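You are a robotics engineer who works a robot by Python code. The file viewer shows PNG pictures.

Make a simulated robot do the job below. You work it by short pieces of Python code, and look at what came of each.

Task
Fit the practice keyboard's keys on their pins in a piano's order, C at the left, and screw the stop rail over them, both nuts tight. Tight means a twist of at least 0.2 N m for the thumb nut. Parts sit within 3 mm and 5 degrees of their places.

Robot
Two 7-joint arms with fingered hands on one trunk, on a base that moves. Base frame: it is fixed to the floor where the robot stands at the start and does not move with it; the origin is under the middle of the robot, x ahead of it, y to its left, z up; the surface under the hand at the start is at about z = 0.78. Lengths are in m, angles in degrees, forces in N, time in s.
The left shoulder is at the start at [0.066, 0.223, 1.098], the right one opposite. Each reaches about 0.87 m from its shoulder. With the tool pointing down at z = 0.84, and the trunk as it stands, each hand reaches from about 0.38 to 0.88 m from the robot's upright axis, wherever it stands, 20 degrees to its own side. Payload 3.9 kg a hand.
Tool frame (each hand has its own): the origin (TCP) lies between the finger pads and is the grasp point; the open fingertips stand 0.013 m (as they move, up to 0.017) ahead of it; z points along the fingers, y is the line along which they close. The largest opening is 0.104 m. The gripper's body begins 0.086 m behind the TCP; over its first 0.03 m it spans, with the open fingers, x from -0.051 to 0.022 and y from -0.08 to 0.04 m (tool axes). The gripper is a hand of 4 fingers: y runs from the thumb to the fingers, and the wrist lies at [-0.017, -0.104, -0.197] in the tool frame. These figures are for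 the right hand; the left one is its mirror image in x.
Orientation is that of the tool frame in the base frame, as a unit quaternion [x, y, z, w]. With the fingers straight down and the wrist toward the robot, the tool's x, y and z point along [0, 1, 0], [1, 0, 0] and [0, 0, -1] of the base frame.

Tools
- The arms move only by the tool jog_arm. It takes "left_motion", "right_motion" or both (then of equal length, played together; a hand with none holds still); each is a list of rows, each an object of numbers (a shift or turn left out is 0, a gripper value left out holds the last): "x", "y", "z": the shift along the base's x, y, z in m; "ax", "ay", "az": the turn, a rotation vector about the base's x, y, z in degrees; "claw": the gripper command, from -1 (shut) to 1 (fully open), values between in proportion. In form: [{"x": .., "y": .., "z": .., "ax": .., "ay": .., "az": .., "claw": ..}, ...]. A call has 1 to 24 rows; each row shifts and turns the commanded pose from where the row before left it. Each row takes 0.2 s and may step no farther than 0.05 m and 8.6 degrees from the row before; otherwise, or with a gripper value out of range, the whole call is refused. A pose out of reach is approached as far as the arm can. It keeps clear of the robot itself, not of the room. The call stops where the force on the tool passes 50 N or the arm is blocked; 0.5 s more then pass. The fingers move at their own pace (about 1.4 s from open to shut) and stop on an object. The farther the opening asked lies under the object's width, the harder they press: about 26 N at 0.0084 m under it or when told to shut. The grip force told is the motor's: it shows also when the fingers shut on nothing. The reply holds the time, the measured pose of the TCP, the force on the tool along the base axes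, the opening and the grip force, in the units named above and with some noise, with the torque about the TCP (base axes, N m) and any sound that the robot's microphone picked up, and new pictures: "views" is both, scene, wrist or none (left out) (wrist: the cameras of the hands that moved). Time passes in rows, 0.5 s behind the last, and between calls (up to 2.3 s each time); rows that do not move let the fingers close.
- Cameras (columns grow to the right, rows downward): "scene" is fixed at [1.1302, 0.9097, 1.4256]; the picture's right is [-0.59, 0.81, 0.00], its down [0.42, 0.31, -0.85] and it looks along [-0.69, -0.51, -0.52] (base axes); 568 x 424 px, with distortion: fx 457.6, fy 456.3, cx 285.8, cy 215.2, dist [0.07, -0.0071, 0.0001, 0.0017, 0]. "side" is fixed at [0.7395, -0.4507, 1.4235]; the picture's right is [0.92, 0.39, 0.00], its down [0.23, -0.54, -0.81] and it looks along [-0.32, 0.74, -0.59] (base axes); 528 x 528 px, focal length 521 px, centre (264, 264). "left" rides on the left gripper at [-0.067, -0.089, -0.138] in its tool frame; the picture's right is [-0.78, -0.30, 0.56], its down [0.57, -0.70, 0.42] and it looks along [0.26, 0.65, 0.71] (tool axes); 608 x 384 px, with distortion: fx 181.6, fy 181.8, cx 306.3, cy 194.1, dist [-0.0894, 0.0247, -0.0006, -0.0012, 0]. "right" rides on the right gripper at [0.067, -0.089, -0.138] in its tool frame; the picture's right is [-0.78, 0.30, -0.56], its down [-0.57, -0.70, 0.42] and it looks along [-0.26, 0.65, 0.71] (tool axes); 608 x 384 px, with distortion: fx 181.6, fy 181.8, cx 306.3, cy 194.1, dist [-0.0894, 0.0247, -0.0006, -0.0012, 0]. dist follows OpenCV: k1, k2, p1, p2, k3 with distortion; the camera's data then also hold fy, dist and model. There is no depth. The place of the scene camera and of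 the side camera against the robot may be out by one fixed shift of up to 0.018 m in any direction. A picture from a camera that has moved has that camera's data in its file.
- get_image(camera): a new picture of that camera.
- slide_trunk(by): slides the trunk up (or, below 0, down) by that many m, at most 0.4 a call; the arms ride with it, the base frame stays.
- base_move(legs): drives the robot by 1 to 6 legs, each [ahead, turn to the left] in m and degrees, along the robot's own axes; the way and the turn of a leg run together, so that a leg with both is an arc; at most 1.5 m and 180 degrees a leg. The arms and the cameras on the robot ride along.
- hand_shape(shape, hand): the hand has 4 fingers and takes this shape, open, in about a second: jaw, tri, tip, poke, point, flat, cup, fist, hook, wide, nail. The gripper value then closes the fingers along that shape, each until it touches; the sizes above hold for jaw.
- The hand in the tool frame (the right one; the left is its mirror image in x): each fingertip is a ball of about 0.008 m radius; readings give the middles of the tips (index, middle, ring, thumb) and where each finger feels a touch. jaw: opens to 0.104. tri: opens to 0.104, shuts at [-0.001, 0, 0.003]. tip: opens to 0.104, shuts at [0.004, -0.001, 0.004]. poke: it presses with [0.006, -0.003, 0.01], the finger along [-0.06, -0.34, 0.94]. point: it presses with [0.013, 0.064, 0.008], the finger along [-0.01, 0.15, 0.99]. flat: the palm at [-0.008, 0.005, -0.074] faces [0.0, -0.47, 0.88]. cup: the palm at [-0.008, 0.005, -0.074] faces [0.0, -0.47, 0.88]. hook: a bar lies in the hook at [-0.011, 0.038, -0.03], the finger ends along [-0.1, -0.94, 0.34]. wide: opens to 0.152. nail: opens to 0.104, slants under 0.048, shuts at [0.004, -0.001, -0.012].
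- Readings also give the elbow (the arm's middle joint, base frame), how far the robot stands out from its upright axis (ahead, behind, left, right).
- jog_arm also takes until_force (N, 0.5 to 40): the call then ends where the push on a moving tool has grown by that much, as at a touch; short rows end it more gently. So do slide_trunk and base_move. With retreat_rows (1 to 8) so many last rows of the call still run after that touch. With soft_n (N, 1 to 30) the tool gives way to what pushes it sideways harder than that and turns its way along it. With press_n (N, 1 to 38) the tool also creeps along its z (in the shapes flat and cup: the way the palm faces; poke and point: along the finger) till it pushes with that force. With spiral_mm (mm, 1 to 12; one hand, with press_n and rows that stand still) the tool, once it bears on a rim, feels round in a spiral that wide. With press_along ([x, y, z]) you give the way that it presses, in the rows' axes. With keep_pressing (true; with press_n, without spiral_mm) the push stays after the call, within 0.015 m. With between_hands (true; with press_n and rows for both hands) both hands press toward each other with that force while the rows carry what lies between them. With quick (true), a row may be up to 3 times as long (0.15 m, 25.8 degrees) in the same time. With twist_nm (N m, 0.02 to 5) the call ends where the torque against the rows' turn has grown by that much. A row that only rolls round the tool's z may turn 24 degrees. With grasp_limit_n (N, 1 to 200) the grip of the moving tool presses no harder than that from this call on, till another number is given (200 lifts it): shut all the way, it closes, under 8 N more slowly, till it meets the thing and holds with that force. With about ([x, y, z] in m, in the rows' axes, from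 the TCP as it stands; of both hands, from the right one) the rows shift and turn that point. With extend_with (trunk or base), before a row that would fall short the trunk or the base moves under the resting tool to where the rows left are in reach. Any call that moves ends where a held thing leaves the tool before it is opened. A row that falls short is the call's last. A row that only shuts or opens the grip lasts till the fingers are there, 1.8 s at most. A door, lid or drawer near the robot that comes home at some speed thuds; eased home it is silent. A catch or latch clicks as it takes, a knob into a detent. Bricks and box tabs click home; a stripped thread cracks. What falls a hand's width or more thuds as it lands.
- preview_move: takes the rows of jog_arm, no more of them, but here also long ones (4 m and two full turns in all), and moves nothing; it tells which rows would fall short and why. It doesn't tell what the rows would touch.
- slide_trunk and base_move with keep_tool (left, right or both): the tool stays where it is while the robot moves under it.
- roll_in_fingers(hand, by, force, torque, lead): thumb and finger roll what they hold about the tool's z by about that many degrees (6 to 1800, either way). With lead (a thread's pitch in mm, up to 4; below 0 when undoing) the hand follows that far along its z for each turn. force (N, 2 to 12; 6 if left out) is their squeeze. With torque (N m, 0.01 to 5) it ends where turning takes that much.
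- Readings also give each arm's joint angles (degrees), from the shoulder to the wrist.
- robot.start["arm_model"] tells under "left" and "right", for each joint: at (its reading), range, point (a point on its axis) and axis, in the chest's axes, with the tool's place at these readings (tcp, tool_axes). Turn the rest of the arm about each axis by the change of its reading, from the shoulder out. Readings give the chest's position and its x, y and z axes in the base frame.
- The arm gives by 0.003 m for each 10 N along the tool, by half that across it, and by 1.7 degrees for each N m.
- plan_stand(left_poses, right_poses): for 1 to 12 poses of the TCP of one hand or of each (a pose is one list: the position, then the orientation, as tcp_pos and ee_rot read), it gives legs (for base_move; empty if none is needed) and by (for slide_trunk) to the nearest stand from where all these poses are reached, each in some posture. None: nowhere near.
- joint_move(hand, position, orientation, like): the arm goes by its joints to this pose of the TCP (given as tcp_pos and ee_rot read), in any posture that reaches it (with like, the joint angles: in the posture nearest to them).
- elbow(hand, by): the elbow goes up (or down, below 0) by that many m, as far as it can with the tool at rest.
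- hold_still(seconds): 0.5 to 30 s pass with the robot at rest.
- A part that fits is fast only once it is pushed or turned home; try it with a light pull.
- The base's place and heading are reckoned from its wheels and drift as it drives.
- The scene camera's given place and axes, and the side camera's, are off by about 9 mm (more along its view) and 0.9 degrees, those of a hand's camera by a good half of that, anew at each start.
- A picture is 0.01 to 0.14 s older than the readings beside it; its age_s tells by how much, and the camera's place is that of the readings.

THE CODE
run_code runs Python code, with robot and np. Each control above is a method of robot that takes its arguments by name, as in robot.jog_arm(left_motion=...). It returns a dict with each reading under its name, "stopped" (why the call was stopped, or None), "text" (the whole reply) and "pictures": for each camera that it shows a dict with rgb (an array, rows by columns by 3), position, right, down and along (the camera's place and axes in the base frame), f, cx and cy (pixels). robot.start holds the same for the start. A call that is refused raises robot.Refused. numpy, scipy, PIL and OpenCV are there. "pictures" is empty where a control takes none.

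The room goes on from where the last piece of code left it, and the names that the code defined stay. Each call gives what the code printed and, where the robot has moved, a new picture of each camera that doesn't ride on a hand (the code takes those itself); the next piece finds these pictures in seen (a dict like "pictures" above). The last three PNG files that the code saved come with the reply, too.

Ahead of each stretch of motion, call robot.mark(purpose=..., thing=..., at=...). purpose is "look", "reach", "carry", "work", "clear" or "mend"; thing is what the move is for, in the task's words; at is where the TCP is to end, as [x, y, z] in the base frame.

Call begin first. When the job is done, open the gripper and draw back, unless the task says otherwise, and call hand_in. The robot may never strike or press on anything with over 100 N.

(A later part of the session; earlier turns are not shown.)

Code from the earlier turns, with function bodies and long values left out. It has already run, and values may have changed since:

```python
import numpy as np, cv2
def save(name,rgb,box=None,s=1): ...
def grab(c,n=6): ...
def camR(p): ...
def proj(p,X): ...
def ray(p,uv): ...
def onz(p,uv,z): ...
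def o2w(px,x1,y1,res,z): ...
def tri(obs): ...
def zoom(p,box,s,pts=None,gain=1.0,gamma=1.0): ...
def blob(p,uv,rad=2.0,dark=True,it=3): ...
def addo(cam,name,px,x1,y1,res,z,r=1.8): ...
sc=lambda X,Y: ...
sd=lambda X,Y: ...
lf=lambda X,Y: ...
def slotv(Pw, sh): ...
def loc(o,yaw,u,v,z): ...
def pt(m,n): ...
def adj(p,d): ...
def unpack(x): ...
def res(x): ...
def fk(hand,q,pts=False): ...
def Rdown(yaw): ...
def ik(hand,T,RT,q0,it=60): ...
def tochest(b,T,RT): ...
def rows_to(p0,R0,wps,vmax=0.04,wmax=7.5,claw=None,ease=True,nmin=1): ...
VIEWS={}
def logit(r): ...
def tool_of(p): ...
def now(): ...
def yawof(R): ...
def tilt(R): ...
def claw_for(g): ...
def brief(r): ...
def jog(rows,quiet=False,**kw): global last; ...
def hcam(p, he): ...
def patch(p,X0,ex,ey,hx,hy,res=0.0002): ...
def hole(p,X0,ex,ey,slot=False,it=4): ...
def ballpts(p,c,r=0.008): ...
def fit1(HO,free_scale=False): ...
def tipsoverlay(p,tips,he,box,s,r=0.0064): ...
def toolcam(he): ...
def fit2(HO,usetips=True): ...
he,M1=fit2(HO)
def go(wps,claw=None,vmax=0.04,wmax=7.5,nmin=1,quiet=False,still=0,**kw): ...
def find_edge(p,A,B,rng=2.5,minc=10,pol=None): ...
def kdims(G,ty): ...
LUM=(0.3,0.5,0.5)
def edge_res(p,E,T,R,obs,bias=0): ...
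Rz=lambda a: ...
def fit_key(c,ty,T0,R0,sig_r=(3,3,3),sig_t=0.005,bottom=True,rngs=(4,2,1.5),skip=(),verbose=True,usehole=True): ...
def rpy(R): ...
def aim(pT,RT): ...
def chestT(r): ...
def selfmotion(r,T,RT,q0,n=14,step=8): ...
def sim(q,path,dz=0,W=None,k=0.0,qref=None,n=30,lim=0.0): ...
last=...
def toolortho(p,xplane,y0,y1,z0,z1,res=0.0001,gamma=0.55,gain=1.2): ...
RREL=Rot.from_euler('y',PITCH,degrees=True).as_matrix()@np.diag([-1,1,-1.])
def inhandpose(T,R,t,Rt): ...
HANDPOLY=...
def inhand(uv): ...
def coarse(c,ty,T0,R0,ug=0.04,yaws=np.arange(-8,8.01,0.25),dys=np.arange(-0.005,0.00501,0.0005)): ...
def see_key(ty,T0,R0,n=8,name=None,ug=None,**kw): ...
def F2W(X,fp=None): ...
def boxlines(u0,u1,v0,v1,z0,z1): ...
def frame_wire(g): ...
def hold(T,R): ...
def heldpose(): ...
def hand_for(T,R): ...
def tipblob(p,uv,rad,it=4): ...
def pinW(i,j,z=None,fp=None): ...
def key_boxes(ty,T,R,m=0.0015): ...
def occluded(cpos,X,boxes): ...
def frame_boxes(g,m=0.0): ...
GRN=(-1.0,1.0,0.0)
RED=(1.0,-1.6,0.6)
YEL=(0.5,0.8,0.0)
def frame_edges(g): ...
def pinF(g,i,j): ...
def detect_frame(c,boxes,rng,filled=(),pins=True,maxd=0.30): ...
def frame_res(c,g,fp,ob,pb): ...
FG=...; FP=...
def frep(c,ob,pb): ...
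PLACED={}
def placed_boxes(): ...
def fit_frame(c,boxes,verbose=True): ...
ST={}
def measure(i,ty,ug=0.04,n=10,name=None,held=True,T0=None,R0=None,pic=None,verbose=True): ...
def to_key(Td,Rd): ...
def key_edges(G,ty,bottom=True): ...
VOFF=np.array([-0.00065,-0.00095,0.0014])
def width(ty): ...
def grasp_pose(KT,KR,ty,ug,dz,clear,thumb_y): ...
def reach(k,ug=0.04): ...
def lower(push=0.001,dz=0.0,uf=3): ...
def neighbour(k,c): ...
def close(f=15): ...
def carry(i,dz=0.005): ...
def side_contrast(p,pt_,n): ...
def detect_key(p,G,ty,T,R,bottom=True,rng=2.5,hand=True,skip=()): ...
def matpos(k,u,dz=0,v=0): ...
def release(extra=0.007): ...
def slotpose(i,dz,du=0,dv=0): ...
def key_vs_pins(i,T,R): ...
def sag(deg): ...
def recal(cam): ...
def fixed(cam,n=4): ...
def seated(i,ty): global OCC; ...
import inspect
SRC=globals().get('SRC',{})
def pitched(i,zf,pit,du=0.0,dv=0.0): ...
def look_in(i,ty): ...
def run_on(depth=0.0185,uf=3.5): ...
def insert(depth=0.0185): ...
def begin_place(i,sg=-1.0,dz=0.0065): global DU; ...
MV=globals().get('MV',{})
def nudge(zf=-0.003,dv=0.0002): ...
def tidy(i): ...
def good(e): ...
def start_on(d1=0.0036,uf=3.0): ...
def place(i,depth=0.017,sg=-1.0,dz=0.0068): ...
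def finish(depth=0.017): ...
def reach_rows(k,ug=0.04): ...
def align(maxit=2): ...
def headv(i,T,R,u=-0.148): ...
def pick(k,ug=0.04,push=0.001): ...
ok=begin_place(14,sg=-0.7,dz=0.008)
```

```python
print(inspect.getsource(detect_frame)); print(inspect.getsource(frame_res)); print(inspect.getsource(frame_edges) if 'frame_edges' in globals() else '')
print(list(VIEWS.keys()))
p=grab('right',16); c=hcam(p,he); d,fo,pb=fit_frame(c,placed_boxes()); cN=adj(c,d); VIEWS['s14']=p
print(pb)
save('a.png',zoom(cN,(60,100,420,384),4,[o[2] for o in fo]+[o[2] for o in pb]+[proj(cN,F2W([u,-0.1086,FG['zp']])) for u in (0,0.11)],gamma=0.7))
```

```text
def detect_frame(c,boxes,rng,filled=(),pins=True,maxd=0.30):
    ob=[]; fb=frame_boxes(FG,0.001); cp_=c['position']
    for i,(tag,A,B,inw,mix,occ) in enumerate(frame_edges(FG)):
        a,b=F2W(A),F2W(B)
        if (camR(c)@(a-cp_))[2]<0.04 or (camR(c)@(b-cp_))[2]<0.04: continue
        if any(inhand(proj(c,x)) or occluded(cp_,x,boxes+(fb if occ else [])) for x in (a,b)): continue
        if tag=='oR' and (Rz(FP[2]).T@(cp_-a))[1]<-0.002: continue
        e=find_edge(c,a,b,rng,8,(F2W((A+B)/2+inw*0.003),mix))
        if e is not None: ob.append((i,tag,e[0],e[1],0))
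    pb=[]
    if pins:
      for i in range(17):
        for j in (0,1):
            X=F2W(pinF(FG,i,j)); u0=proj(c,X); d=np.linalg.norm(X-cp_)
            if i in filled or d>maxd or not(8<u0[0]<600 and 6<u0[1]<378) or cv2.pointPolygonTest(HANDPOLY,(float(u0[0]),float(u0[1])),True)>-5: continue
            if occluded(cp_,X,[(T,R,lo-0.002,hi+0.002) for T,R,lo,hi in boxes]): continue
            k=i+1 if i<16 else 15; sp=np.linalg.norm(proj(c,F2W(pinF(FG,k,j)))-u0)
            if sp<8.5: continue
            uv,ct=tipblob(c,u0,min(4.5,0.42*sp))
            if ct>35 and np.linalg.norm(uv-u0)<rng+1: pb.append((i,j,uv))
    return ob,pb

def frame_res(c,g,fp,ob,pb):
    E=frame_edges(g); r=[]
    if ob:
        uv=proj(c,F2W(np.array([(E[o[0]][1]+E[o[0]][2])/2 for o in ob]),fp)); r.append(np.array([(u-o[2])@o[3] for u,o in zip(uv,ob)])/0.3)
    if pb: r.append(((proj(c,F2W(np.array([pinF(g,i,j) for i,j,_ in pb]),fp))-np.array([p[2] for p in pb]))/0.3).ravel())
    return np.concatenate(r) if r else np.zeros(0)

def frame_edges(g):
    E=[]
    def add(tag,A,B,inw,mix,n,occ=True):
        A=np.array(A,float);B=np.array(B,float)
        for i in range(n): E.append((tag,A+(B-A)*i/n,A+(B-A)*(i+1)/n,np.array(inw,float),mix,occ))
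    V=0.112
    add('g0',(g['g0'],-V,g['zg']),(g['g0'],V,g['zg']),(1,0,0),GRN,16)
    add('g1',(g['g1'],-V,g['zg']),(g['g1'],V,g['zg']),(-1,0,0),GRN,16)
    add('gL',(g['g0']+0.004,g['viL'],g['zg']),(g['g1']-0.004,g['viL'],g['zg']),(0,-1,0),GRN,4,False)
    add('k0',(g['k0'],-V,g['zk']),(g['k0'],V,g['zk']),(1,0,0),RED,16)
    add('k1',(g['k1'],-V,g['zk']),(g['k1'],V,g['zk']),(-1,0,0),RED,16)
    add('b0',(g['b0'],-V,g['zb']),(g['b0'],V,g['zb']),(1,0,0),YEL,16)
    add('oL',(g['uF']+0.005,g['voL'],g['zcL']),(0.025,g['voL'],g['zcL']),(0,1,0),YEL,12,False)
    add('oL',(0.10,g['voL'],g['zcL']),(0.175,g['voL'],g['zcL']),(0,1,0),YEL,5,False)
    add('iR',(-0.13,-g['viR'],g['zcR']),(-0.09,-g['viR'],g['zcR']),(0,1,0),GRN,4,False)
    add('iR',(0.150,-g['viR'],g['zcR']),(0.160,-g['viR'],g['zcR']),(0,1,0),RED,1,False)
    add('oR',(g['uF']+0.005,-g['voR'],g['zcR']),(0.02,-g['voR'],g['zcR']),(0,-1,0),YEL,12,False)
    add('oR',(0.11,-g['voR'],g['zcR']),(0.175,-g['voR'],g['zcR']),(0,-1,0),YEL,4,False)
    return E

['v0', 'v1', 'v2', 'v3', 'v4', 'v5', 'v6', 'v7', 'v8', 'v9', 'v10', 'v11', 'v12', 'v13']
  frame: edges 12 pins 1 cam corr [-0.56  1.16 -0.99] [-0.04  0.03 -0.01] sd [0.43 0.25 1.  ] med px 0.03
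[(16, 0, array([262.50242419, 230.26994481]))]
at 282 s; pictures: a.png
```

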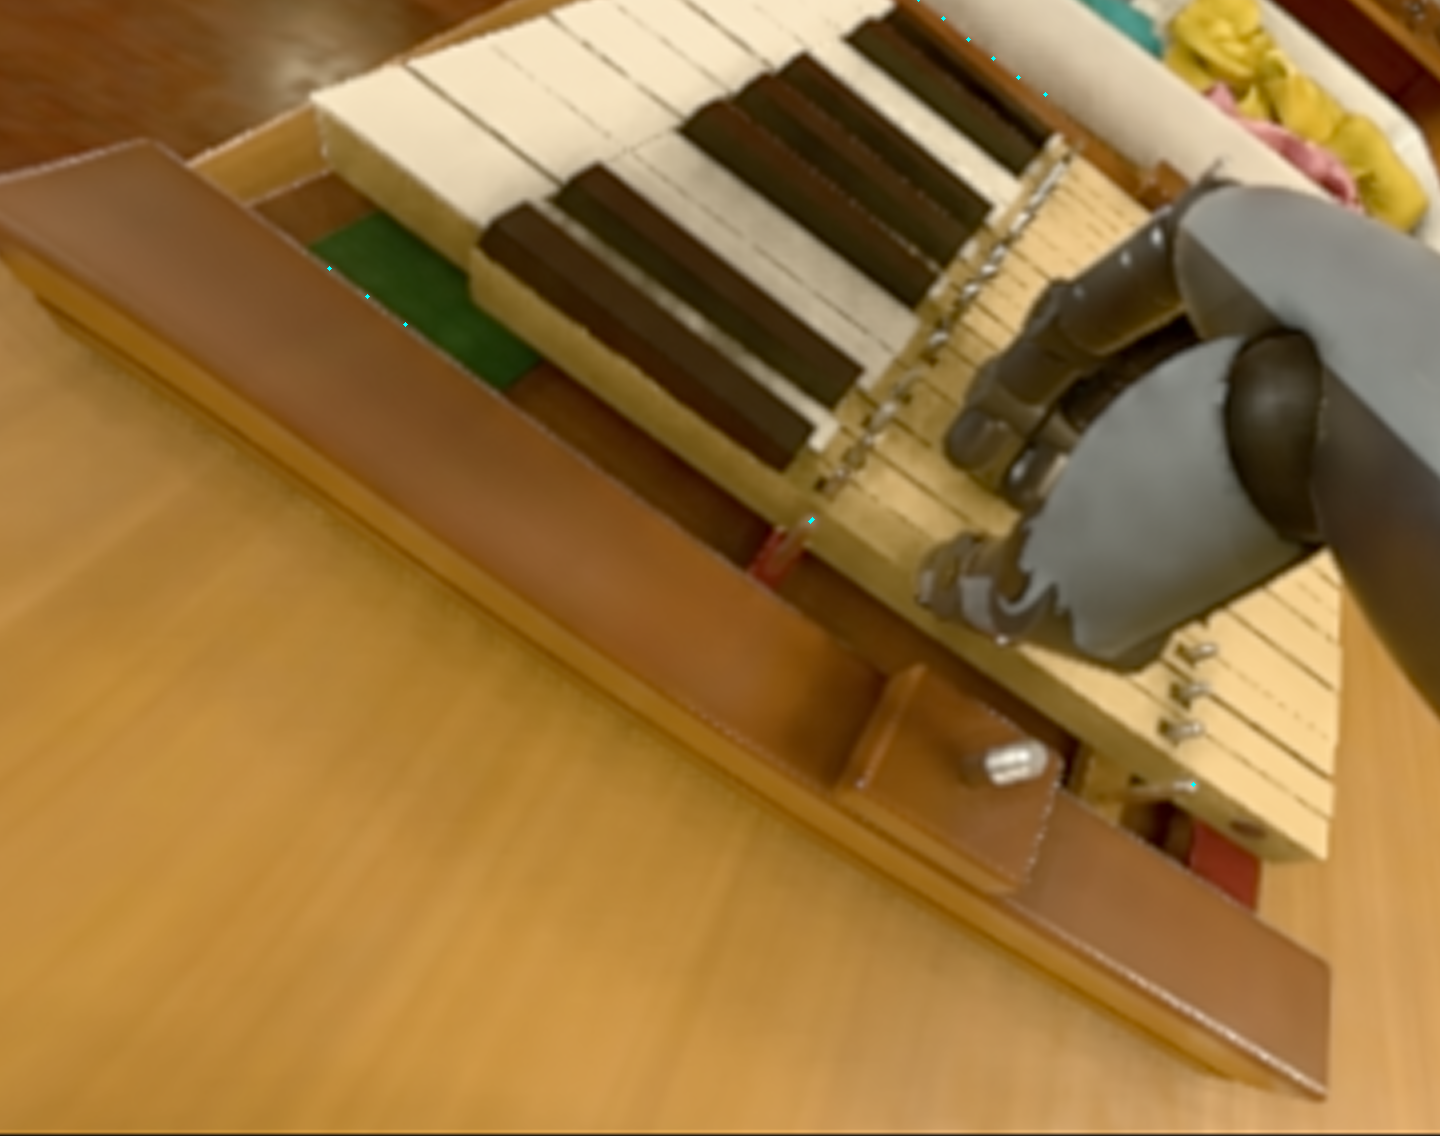

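```python
print(LUM,YEL,GRN,RED)
old_edges=frame_edges
XE=[]
def addx(tag,A,B,inw,mix,n,occ=False):
    A=np.array(A,float);B=np.array(B,float)
    for i in range(n): XE.append((tag,A+(B-A)*i/n,A+(B-A)*(i+1)/n,np.array(inw,float),mix,occ))
addx('cB',(0.18,-0.145,0.82),(0.18,-0.124,0.82),(1,0,0),YEL,3)
addx('iR2',(-0.07,-0.1195,0.82),(0.01,-0.1195,0.82),(0,-1,0),LUM,8)
addx('kR',(0.170,-0.098,0.8253),(0.170,-0.03,0.8253),(-1,0,0),LUM,6)
addx('kF',(-0.1506,-0.09,0.827),(-0.1506,0.11,0.827),(1,0,0),LUM,14)
addx('kL',(-0.145,0.1167,0.827),(-0.105,0.1167,0.827),(0,-1,0),LUM,3)
addx('blI',(0.039,-0.121,0.838),(0.060,-0.121,0.838),(0,-1,0),LUM,3)
addx('cF',(-0.159,-0.145,0.82),(-0.159,-0.124,0.82),(1,0,0),LUM,3)
addx('iR3',(-0.152,-0.1195,0.82),(-0.140,-0.1195,0.82),(0,1,0),YEL,1)
addx('iR3',(0.166,-0.1195,0.82),(0.177,-0.1195,0.82),(0,1,0),YEL,1)
pts=[]
for tag,A,B,inw,mix,occ in XE:
    a,b=F2W(A),F2W(B)
    if inhand(proj(cN,a)) or inhand(proj(cN,b)): continue
    e_=find_edge(cN,a,b,3,8,(F2W((A+B)/2+inw*0.003),mix))
    if e_ is None: print(tag,'none'); continue
    X=onz(cN,e_[0],A[2]); Xf=Rz(FP[2]).T@(X-F2W((A+B)/2)); k=np.argmax(np.abs(inw)); print(tag,round(Xf[k]*1000,2),round(e_[2]),end=' | '); pts.append(e_[0])
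u0=proj(cN,F2W(pinF(FG,16,1))); print('\npin',u0,tipblob(cN,u0,4.5))
save('a.png',zoom(cN,(60,60,420,384),4,pts,gamma=0.7))
save('b.png',zoom(cN,(330,250,380,310),16,[u0,tipblob(cN,u0,4.5)[0]]+[proj(cN,F2W(pinF(FG,j,1))) for j in (13,14,15)],gamma=0.7))
```

```text
(0.3, 0.5, 0.5) (0.5, 0.8, 0.0) (-1.0, 1.0, 0.0) (1.0, -1.6, 0.6)
cB 0.62 36 | cB 0.57 43 | cB 0.27 48 | iR2 0.15 23 | iR2 0.21 18 | iR2 0.14 19 | iR2 0.09 19 | iR2 0.01 21 | iR2 0.03 24 | iR2 0.1 26 | iR2 0.01 21 | kR -0.32 54 | kR 0.92 36 | kR 0.59 49 | kR 1.49 61 | kR 1.49 51 | kR 1.53 50 | kF -0.68 82 | kF -0.4 76 | kF -0.15 108 | kF 0.09 107 | kF -0.11 78 | kF -0.78 94 | kF -0.13 85 | kF 0.0 89 | kF -0.51 82 | kF -0.15 92 | kF -0.09 101 | kF -0.03 99 | kF -0.13 98 | kF -0.72 104 | kL 0.18 106 | kL 0.52 114 | kL 0.53 110 | blI none
blI -0.07 10 | blI 0.14 26 | cF -1.48 51 | cF -1.4 44 | cF -1.5 37 | iR3 -0.82 29 | iR3 -0.9 44 | 
pin [356.57819981 296.10211821] (array([359.44657214, 292.82324777]), np.float32(82.25563))
at 282 s; pictures: a.png, b.png
```

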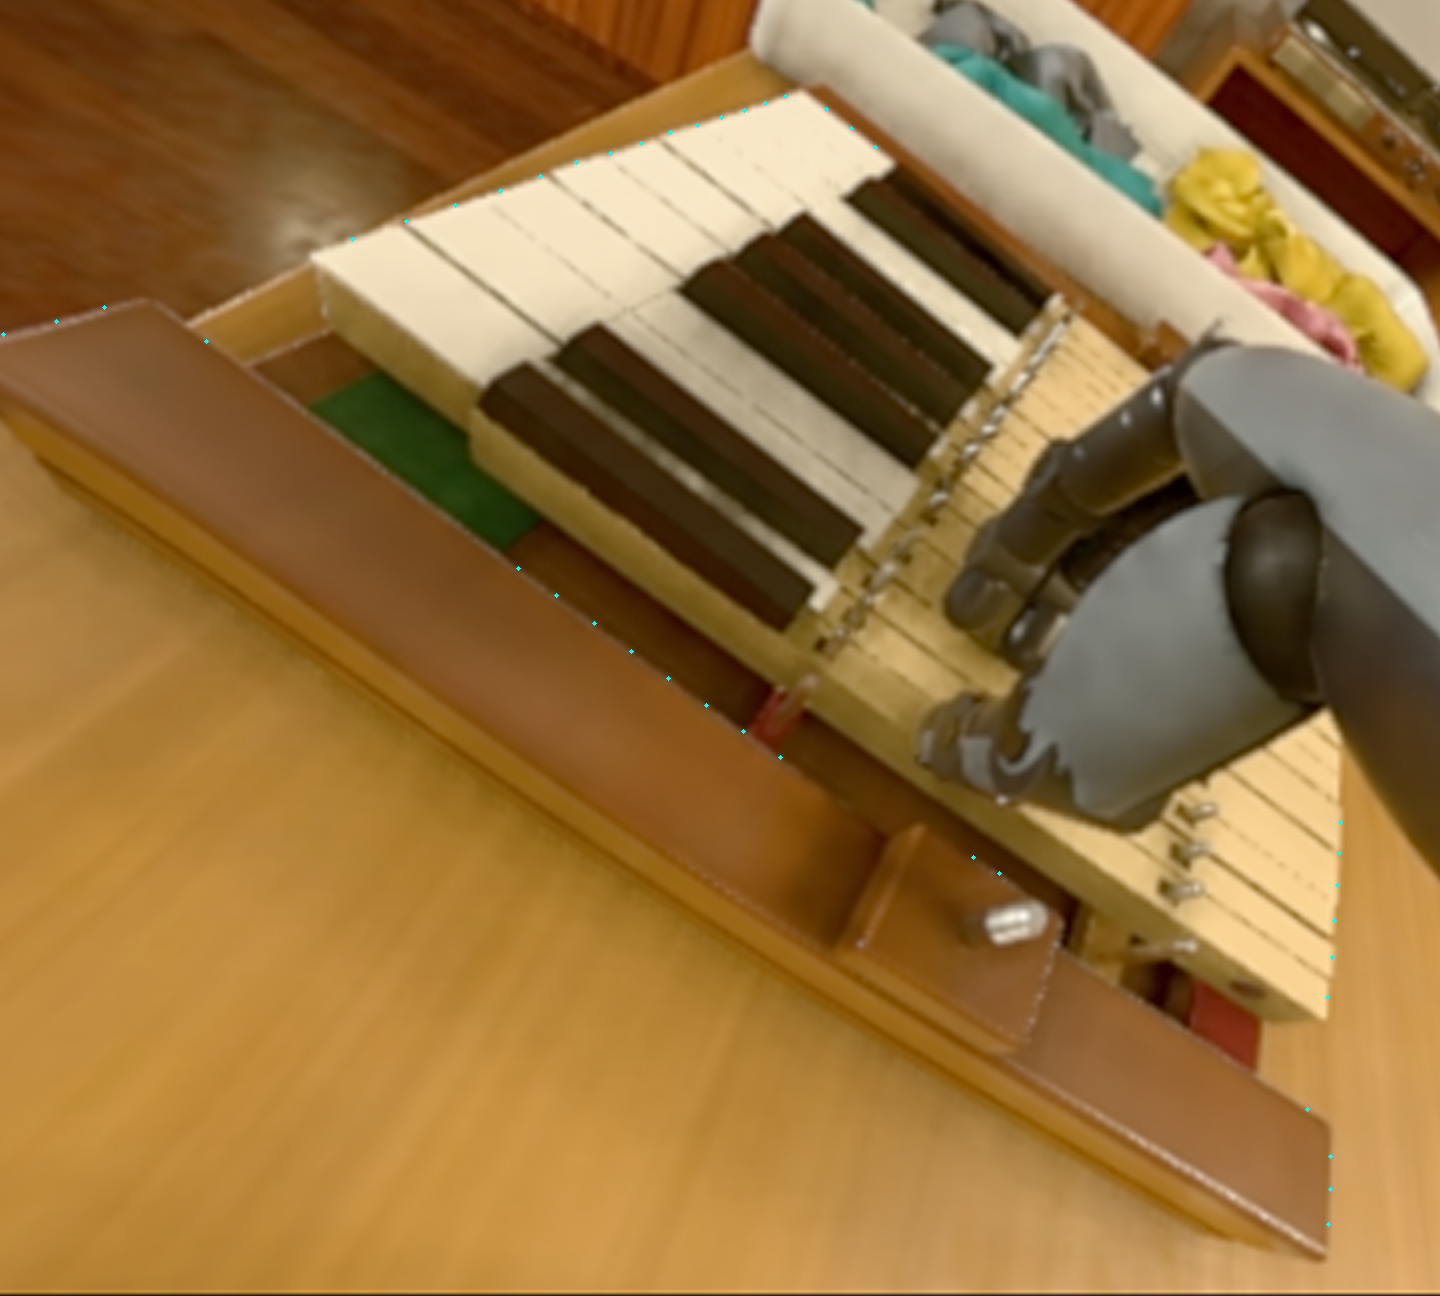

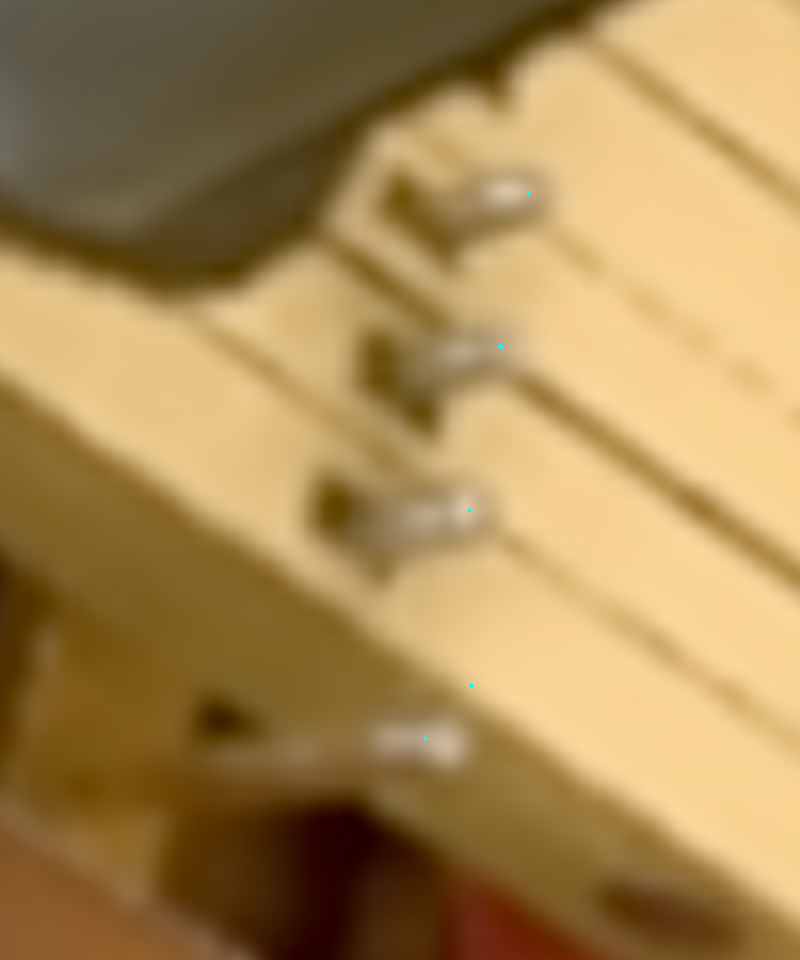

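```python
XE2=[]
for tag,A,B,inw,mix,occ in XE:
    a,b=F2W(A),F2W(B)
    if tag=='blI' or inhand(proj(cN,a)) or inhand(proj(cN,b)): continue
    e_=find_edge(cN,a,b,3,8,(F2W((A+B)/2+inw*0.003),mix))
    if e_ is None: continue
    Xf=Rz(FP[2]).T@(onz(cN,e_[0],A[2])-F2W((A+B)/2)); k=np.argmax(np.abs(inw))
    # shift along the edge's normal so that it passes through the seen point
    s=np.zeros(3); s[k]=Xf[k]; XE2.append((tag,A+s,B+s,inw,mix,occ))
N0=len(old_edges(FG)); old_detect=detect_frame
def frame_edges(g): return old_edges(g)+XE2
def detect_frame(c,boxes,rng,filled=(),pins=True,maxd=0.30):
    ob,pb=old_detect(c,boxes,rng,filled,pins,maxd); ob=[o for o in ob if o[0]<N0]
    hb=boxes[:len(boxes)-len(placed_boxes())]
    for i,(tag,A,B,inw,mix,occ) in enumerate(XE2):
        a,b=F2W(A),F2W(B)
        if any(inhand(proj(c,x)) or (hb and occluded(c['position'],x,hb)) for x in (a,b)): continue
        e=find_edge(c,a,b,rng,8,(F2W((A+B)/2+inw*0.003),mix))
        if e is not None: ob.append((N0+i,tag,e[0],e[1],0))
    return ob,pb
d,fo,pb=fit_frame(c,placed_boxes())
r=robot.preview_move(right_motion=reach_rows(16,0.021)); print(r['text'][:300])
if r['text'].startswith('every row'):
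    ok=pick(16,0.021,push=0.001); print(ok)
```

```text
frame: edges 51 pins 1 cam corr [-0.56  1.17 -0.99] [-0.04  0.03 -0.01] sd [0.39 0.14 0.14] med px 0.01
every row is in reach
right fingertips at the last pose, as now bent (base frame): [[0.526, -0.062, 0.812], [0.545, -0.06, 0.81], [0.565, -0.056, 0.811], [0.539, -0.095, 0.812]]
t 286.7 tcp [ 0.5371 -0.0782  0.8244] yaw 98.13 tilt [-0.63  6.04] | cmd-meas [-0.7  0.9  2.1] F [0.2, 0.2, -0.9] T [0.0, 0.02, 0.02] gap 0.0167 grip 0.0 stop None
   right_fingertips: [[0.0083, 0.016, 0.0039], [-0.0106, 0.0165, 0.0046], [-0.0305, 0.0161, 0.0016], [0.0004, -0.0174, 0.0027]]
   right_joint angles: [51.0, 118.3, -79.7, 62.2, 157.1, -97.7, -106.0]
   right joints allow a turn about the tool's z of: [70.0, -30.0]
  fit n 49 med 0.04 sd mm [0.12 0.08 0.1 ] deg [0.23 0.06 0.04] {'woodL': (6, 0.04), 'tailL': (9, 0.01), 'headL': (5, 0.0), 'woodR': (7, -0.02), 'rear': (1, -0.0), 'front': (2, -0.01), 'plate': (1, -0.04), 'bot': (14, -0.04), 'both': (4, 0.04)} [array([ 0.06, -0.01]), array([0.04, 0.04])]
  key [ 0.5174 -0.0792  0.814 ] rpy [-0.1   0.07  5.24] in hand [-19.57   1.75 -10.38] [-0.33 -0.01 -2.89]
  to go (mm) [ 0.66  0.56 -8.95] key vs mat model [ 1.2  0.4 -0.6]
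t 287.7 tcp [ 0.5365 -0.077   0.8159] yaw 98.18 tilt [-1.04  5.74] | cmd-meas [0.5 1.2 1.7] F [-0.5, -0.5, 0.4] T [-0.01, -0.02, 0.01] gap 0.0168 grip 0.0 stop None
   right_fingertips: [[0.0083, 0.016, 0.0039], [-0.0106, 0.0165, 0.0046], [-0.0305, 0.0161, 0.0016], [0.0004, -0.0174, 0.0027]]
   right_joint angles: [50.5, 118.3, -80.3, 63.4, 157.2, -96.0, -106.5]
   right joints allow a turn about the tool's z of: [80.0, -30.0]
  fit n 51 med 0.04 sd mm [0.13 0.08 0.1 ] deg [0.25 0.06 0.04] {'woodL': (6, 0.02), 'tailL': (9, 0.02), 'headL': (5, -0.02), 'woodR': (8, -0.01), 'rear': (1, -0.03), 'front': (2, -0.01), 'plate': (1, -0.01), 'bot': (15, -0.04), 'both': (4, 0.0)} [array([0.07, 0.16])]
  key [ 0.5164 -0.0789  0.8143] rpy [-0.22 -0.04  5.29] in hand [-20.14   0.98  -1.46] [-0.01  0.14 -2.89]
  thumb centre: depth 2.5, off the face 8.4 mm
t 289.0 tcp [ 0.5367 -0.0768  0.8159] yaw 98.18 tilt [-1.03  5.71] | cmd-meas [0.3 1.1 1.6] F [-0.1, 0.1, -0.4] T [0.01, -0.01, -0.01] gap 0.0108 grip 14.9 stop None
   right_mean force: [-0.06, -0.2, 0.0]
   right_fingertips: [[0.0077, 0.0151, 0.0041], [-0.011, 0.013, 0.0036], [-0.0298, 0.0122, 0.0002], [-0.0002, -0.0127, 0.0037]]
   right_touch: [[0.0075, 0.0083, 0.0037], [-0.0106, 0.008, 0.0038], [-0.0296, 0.0056, 0.0001], [0.0005, -0.0077, 0.0033]]
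   right_joint angles: [50.5, 118.3, -80.3, 63.4, 157.2, -95.9, -106.5]
   right joints allow a turn about the tool's z of: [80.0, -30.0]
  fit n 50 med 0.03 sd mm [0.14 0.09 0.11] deg [0.27 0.06 0.04] {'woodL': (6, 0.05), 'tailL': (9, 0.02), 'headL': (5, 0.01), 'woodR': (8, -0.02), 'rear': (1, -0.02), 'front': (2, -0.01), 'plate': (1, -0.03), 'bot': (14, -0.03), 'both': (4, 0.03)} [array([0.17, 0.33])]
  key [ 0.5162 -0.0761  0.8146] rpy [-2.14 -0.04  3.38] in hand [-20.22   3.65  -1.24] [-1.95  0.18 -4.81]
  tips in key frame [[11.8, 13.4, -3.0], [30.6, 13.0, -4.4], [49.6, 13.7, -2.9], [22.0, -13.6, -4.3]]
True
at 289 s; pictures: scene, side, a.png
```

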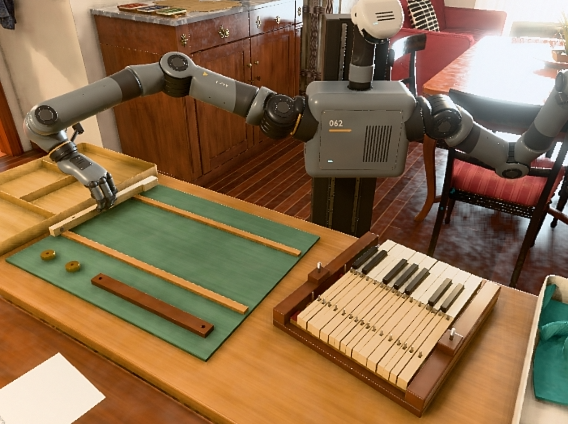

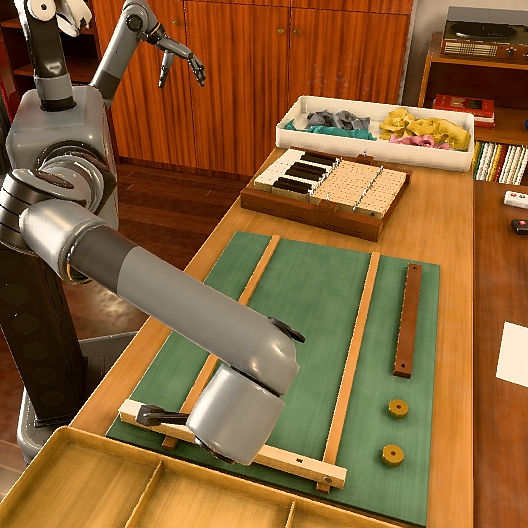

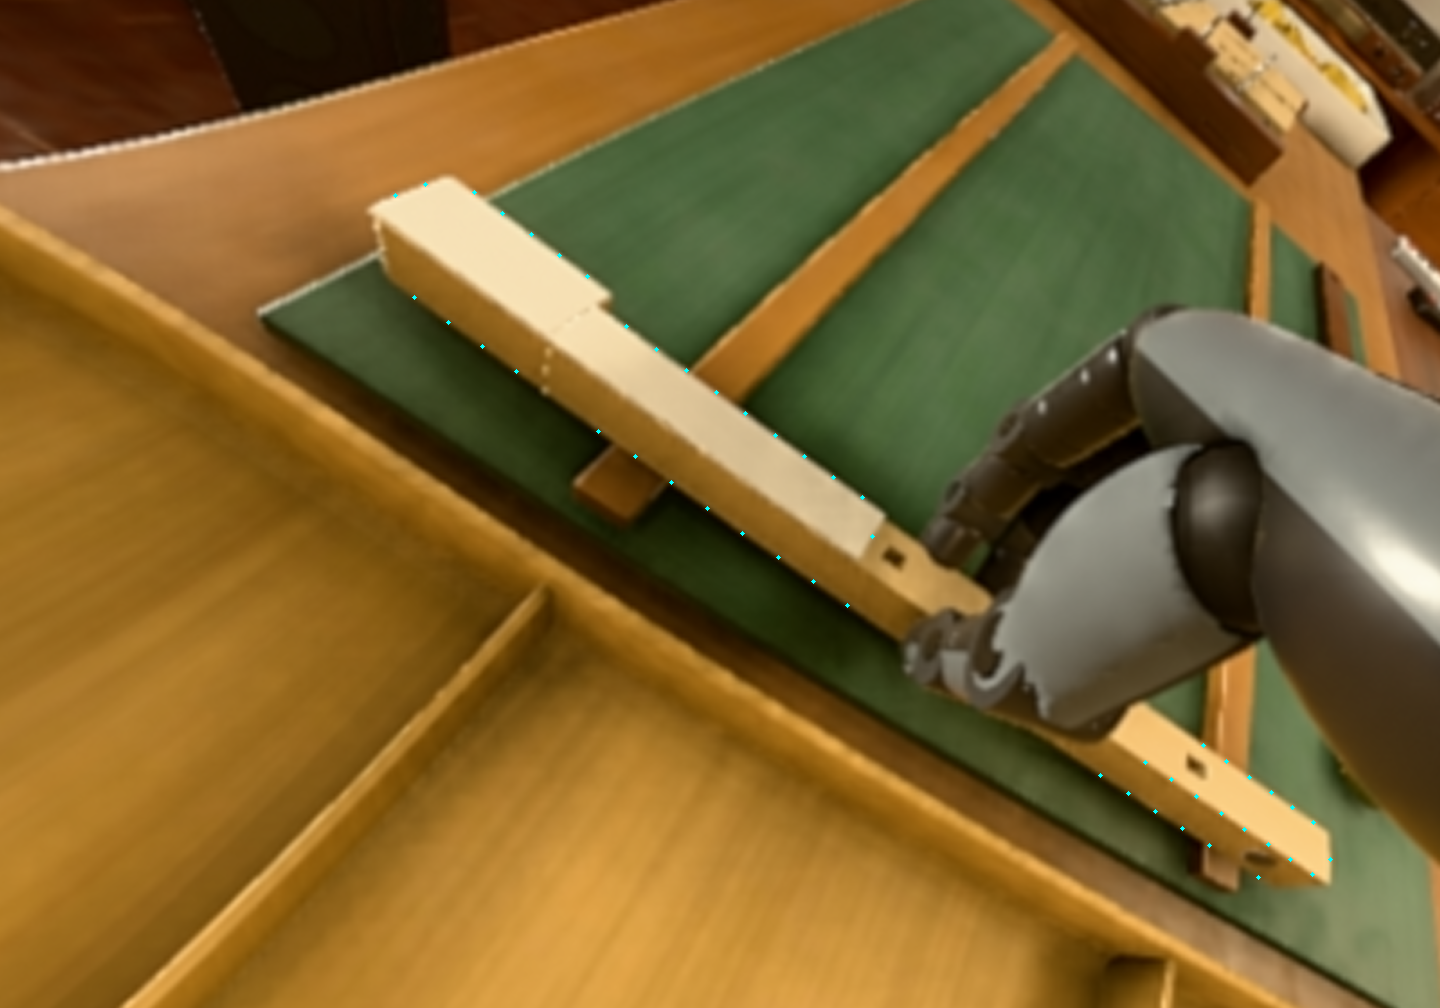

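```python
FX={'side':grab('side',16),'scene':grab('scene',16)}
ok=begin_place(16,sg=0.0,dz=0.008); print(ok)
print('head',round(headv(16,ST['T'],ST['R']),2),'nb',round(headv(14,*PLACED[14][1:]),2)); brief(last)
```

```text
t 295.1 tcp [0.4462 0.5678 0.866 ] yaw 90.62 tilt [1.78 5.66] | cmd-meas [-0.   0.4  1.4] F [0.0, 0.1, -0.8] T [-0.01, 0.02, 0.0] gap 0.0111 grip 15.1 stop None
   right_fingertips: [[0.0079, 0.0144, 0.0046], [-0.011, 0.013, 0.0036], [-0.03, 0.0109, -0.0001], [-0.0006, -0.0141, 0.0034]]
   right_touch: [[0.0087, 0.009, 0.0039], [-0.011, 0.0073, 0.0025], [-0.03, 0.0058, 0.0], [0.0006, -0.0084, 0.0028]]
   right_joint angles: [71.0, 70.5, -55.1, 111.8, 99.9, -58.7, 3.3]
   right joints allow a turn about the tool's z of: [190.0, -160.0]
  fit n 46 med 0.04 sd mm [0.13 0.09 0.12] deg [0.29 0.07 0.05] {'woodL': (5, 0.01), 'tailL': (9, 0.03), 'headL': (3, 0.0), 'woodR': (8, -0.01), 'rear': (1, 0.05), 'front': (2, -0.02), 'plate': (1, 0.02), 'bot': (13, -0.02), 'both': (4, 0.01)} [array([-0.07, -0.  ])]
  frame: edges 44 pins 0 cam corr [ 0.    0.57 -0.38] [ 0.    0.06 -0.12] sd [0.67 0.2  0.27] med px 0.08
  in hand [-19.92   3.6   -1.76] [-1.23 -0.81 -5.58] | holes-pins (u,v,z): front [ 1.39 -0.62  6.18] back [ 1.37 -2.36  7.98] rpy [ 0.63 -0.94 -0.9 ]
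  in hand [-19.96   3.55  -1.75] [-1.52 -0.79 -5.21] | holes-pins (u,v,z): front [ 1.69 -0.8   1.61] back [ 1.69 -0.12  2.23] rpy [-0.21 -0.32  0.35]
  in hand [-19.92   3.54  -1.75] [-1.82 -0.78 -5.21] | holes-pins (u,v,z): front [0.   0.09 1.41] back [ 0.   -0.25  1.47] rpy [-0.09 -0.03 -0.18]
  in hand [-19.9    3.56  -1.74] [-1.46 -0.77 -5.19] | holes-pins (u,v,z): front [-0.07  0.04 -3.84] back [-0.07 -0.2  -3.97] rpy [ 0.2   0.07 -0.13]
True
head 0.3 nb -0.0
t 297.7 tcp [0.4452 0.5693 0.8568] yaw 90.85 tilt [1.6  6.68] | cmd-meas [-0.4  0.3  0.1] F [-0.1, -0.3, -0.7] T [0.02, 0.01, -0.02] gap 0.0111 grip 15.3 stop None
   right_fingertips: [[0.0079, 0.0144, 0.0046], [-0.011, 0.013, 0.0036], [-0.0304, 0.0117, -0.0008], [-0.0006, -0.0141, 0.0034]]
   right_touch: [[0.0098, 0.0089, 0.0035], [-0.0112, 0.0073, 0.0039], [-0.0303, 0.0057, -0.0002], [-0.0001, -0.0077, 0.0025]]
   right_joint angles: [70.0, 69.8, -55.3, 111.2, 100.2, -58.3, 2.5]
   right joints allow a turn about the tool's z of: [200.0, -120.0]
at 298 s; pictures: scene, side, a.png
```

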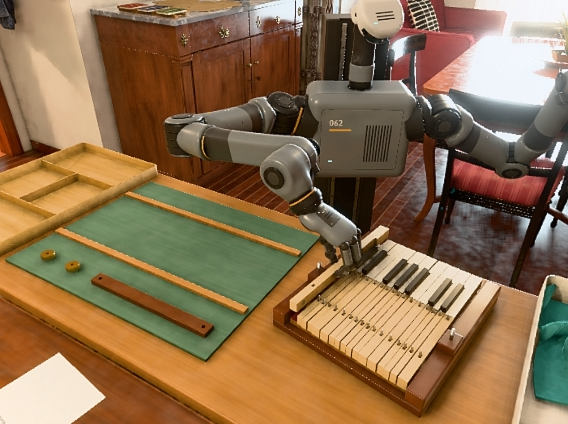

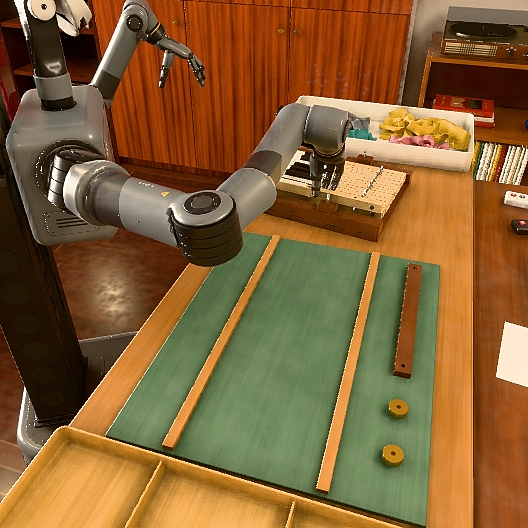

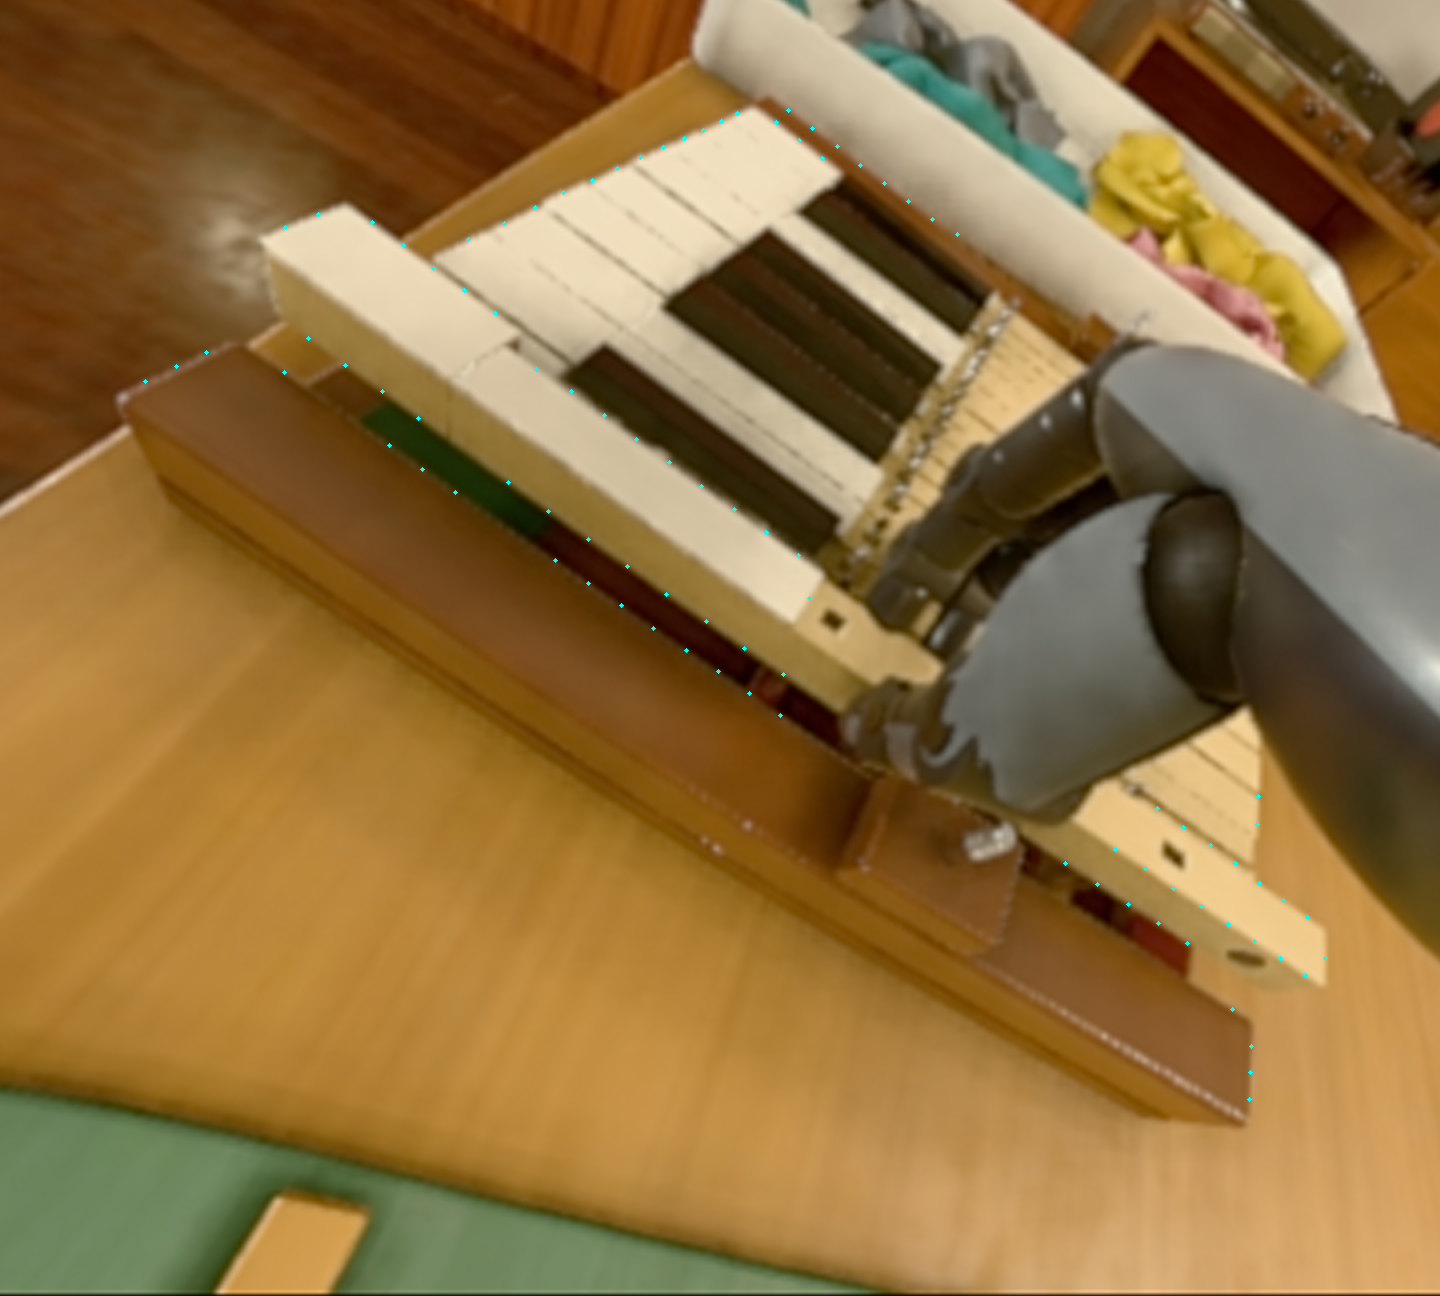

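```python
ok=run_on(0.016); print(ok); brief(last)
if ok: print(release(0.005)); tidy(16); brief(last)
```

```text
inserted: front [  0.2   0.3 -15.6] back [  0.2   0.2 -15.3] shift in hand [ 0.1 -0.2 -0.2] [-0.3 -0.2  0.1] n 32 F [-0.8, -1.1, -0.5] 
True
t 298.9 tcp [0.445  0.57   0.8443] yaw 90.85 tilt [1.76 6.69] | cmd-meas [-0.2 -0.3  0.4] F [-0.8, -1.1, -0.5] T [0.0, -0.05, -0.07] gap 0.0112 grip 14.9 stop None
   right_fingertips: [[0.0079, 0.0144, 0.0046], [-0.011, 0.013, 0.0036], [-0.0304, 0.0117, -0.0008], [-0.0006, -0.0141, 0.0034]]
   right_touch: [[0.0084, 0.0089, 0.0036], [-0.0117, 0.0072, 0.0037], [-0.0303, 0.0057, 0.0007], [-0.0011, -0.0076, 0.0027]]
   right_joint angles: [69.0, 69.4, -55.9, 111.4, 99.0, -57.2, 2.5]
   right joints allow a turn about the tool's z of: [200.0, -160.0]
  after release: front [ -0.3  -1.3 -31.3] back [ -0.3  -1.5 -31.3] [-2.4 -0.  -0.1] n 33 SEATED
True
t 300.1 tcp [0.4451 0.5705 0.8441] yaw 90.90 tilt [1.79 6.71] | cmd-meas [-0.3 -0.8  0.7] F [0.4, 0.3, 0.5] T [-0.01, 0.03, -0.03] gap 0.0197 grip 0.0 stop None
   right_mean force: [0.04, -0.09, -0.3]
   right_fingertips: [[0.0087, 0.0182, 0.0046], [-0.0113, 0.018, 0.004], [-0.0311, 0.0179, 0.0006], [0.0003, -0.0192, 0.0017]]
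   right_joint angles: [68.9, 69.4, -55.9, 111.4, 99.0, -57.2, 2.4]
   right joints allow a turn about the tool's z of: [200.0, -160.0]
at 300 s; pictures: scene, side, a.png, b.png
```

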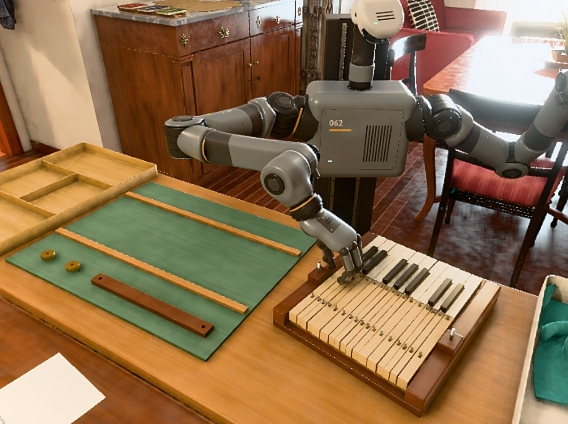

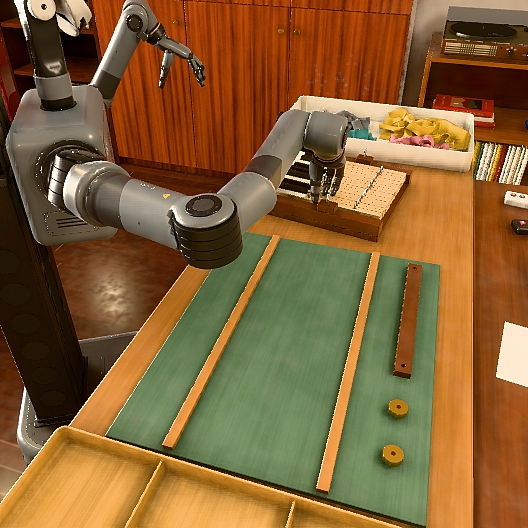

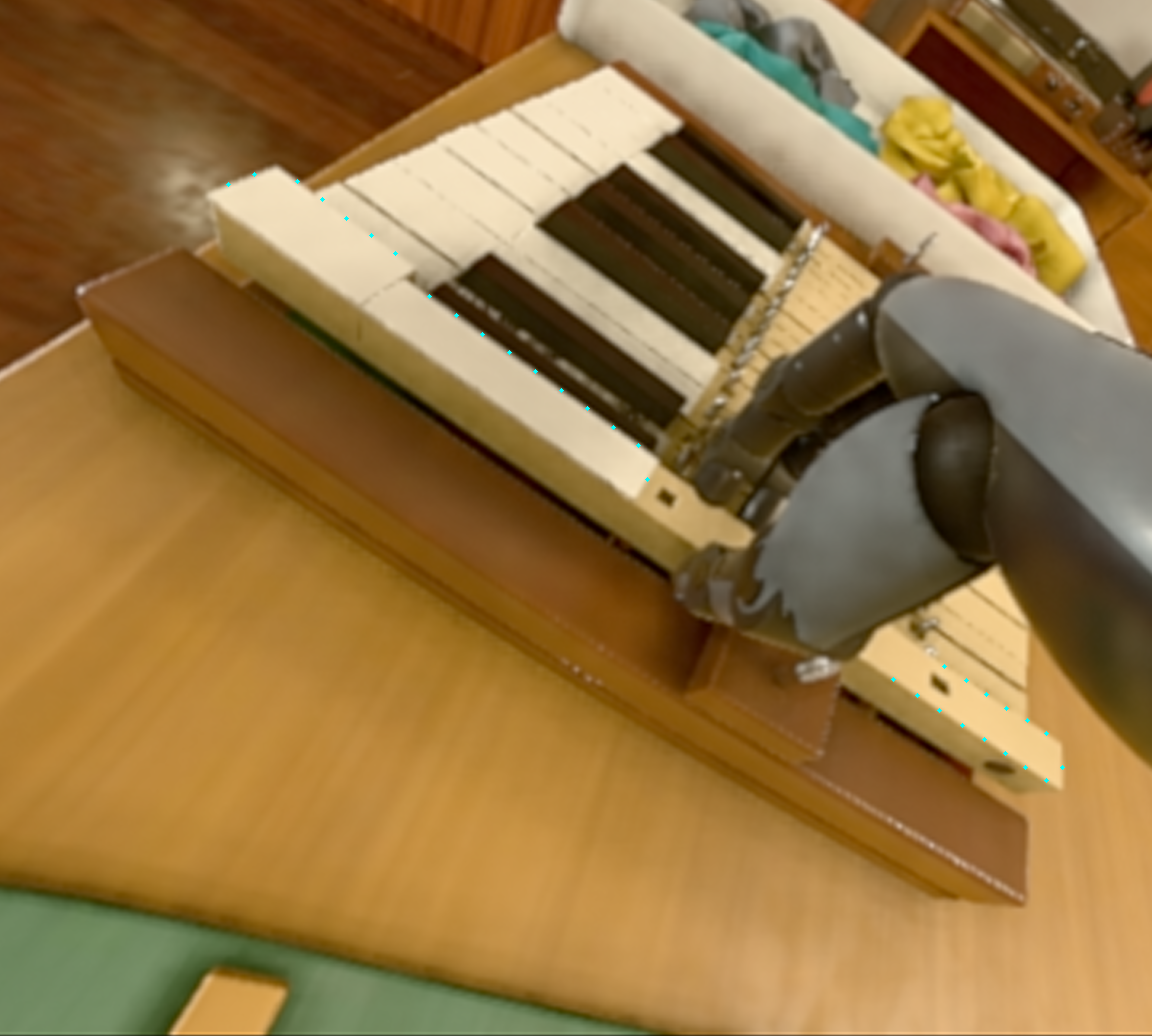

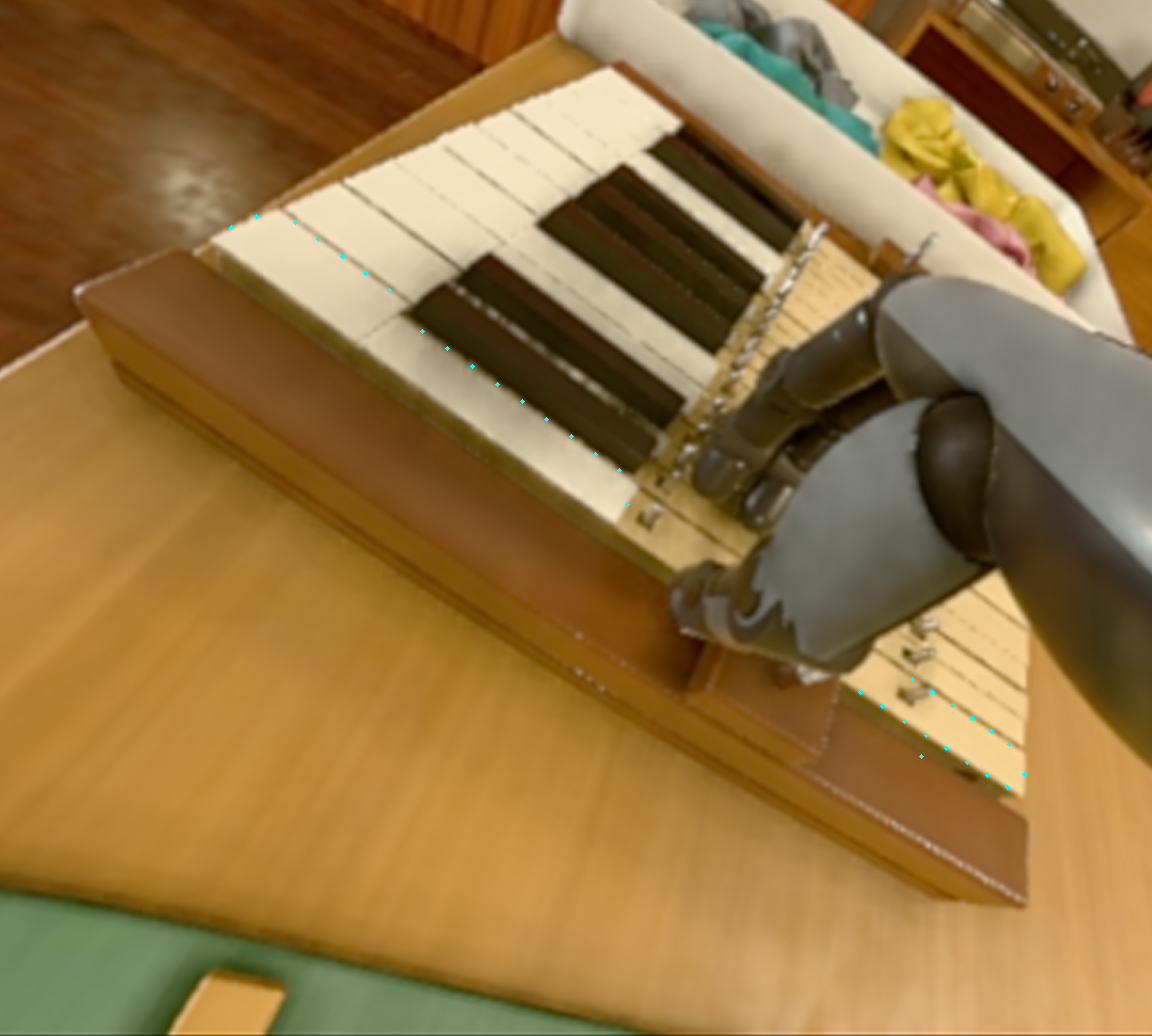

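```python
VIEWS['s16']=grab('right',16)
print(RREL.round(3), HANDPOLY.reshape(-1,2).tolist())
sd=fixed('side'); sc=fixed('scene')
save('a.png',zoom(sd,(370,250,440,480),6))
save('b.png',zoom(sc,(30,235,230,350),7))
```

```text
[[-0.995  0.    -0.105]
 [ 0.     1.     0.   ]
 [ 0.105  0.    -0.995]] [[608.0, 384.0], [497.0, 384.0], [440.0, 306.0], [389.0, 239.0], [349.0, 269.0], [335.0, 267.0], [312.0, 261.0], [291.0, 253.0], [288.0, 240.0], [292.0, 230.0], [300.0, 226.0], [293.0, 214.0], [300.0, 195.0], [315.0, 172.0], [350.0, 150.0], [362.0, 143.0], [420.0, 155.0], [480.0, 180.0], [608.0, 165.0]]
at 300 s; pictures: a.png, b.png
```

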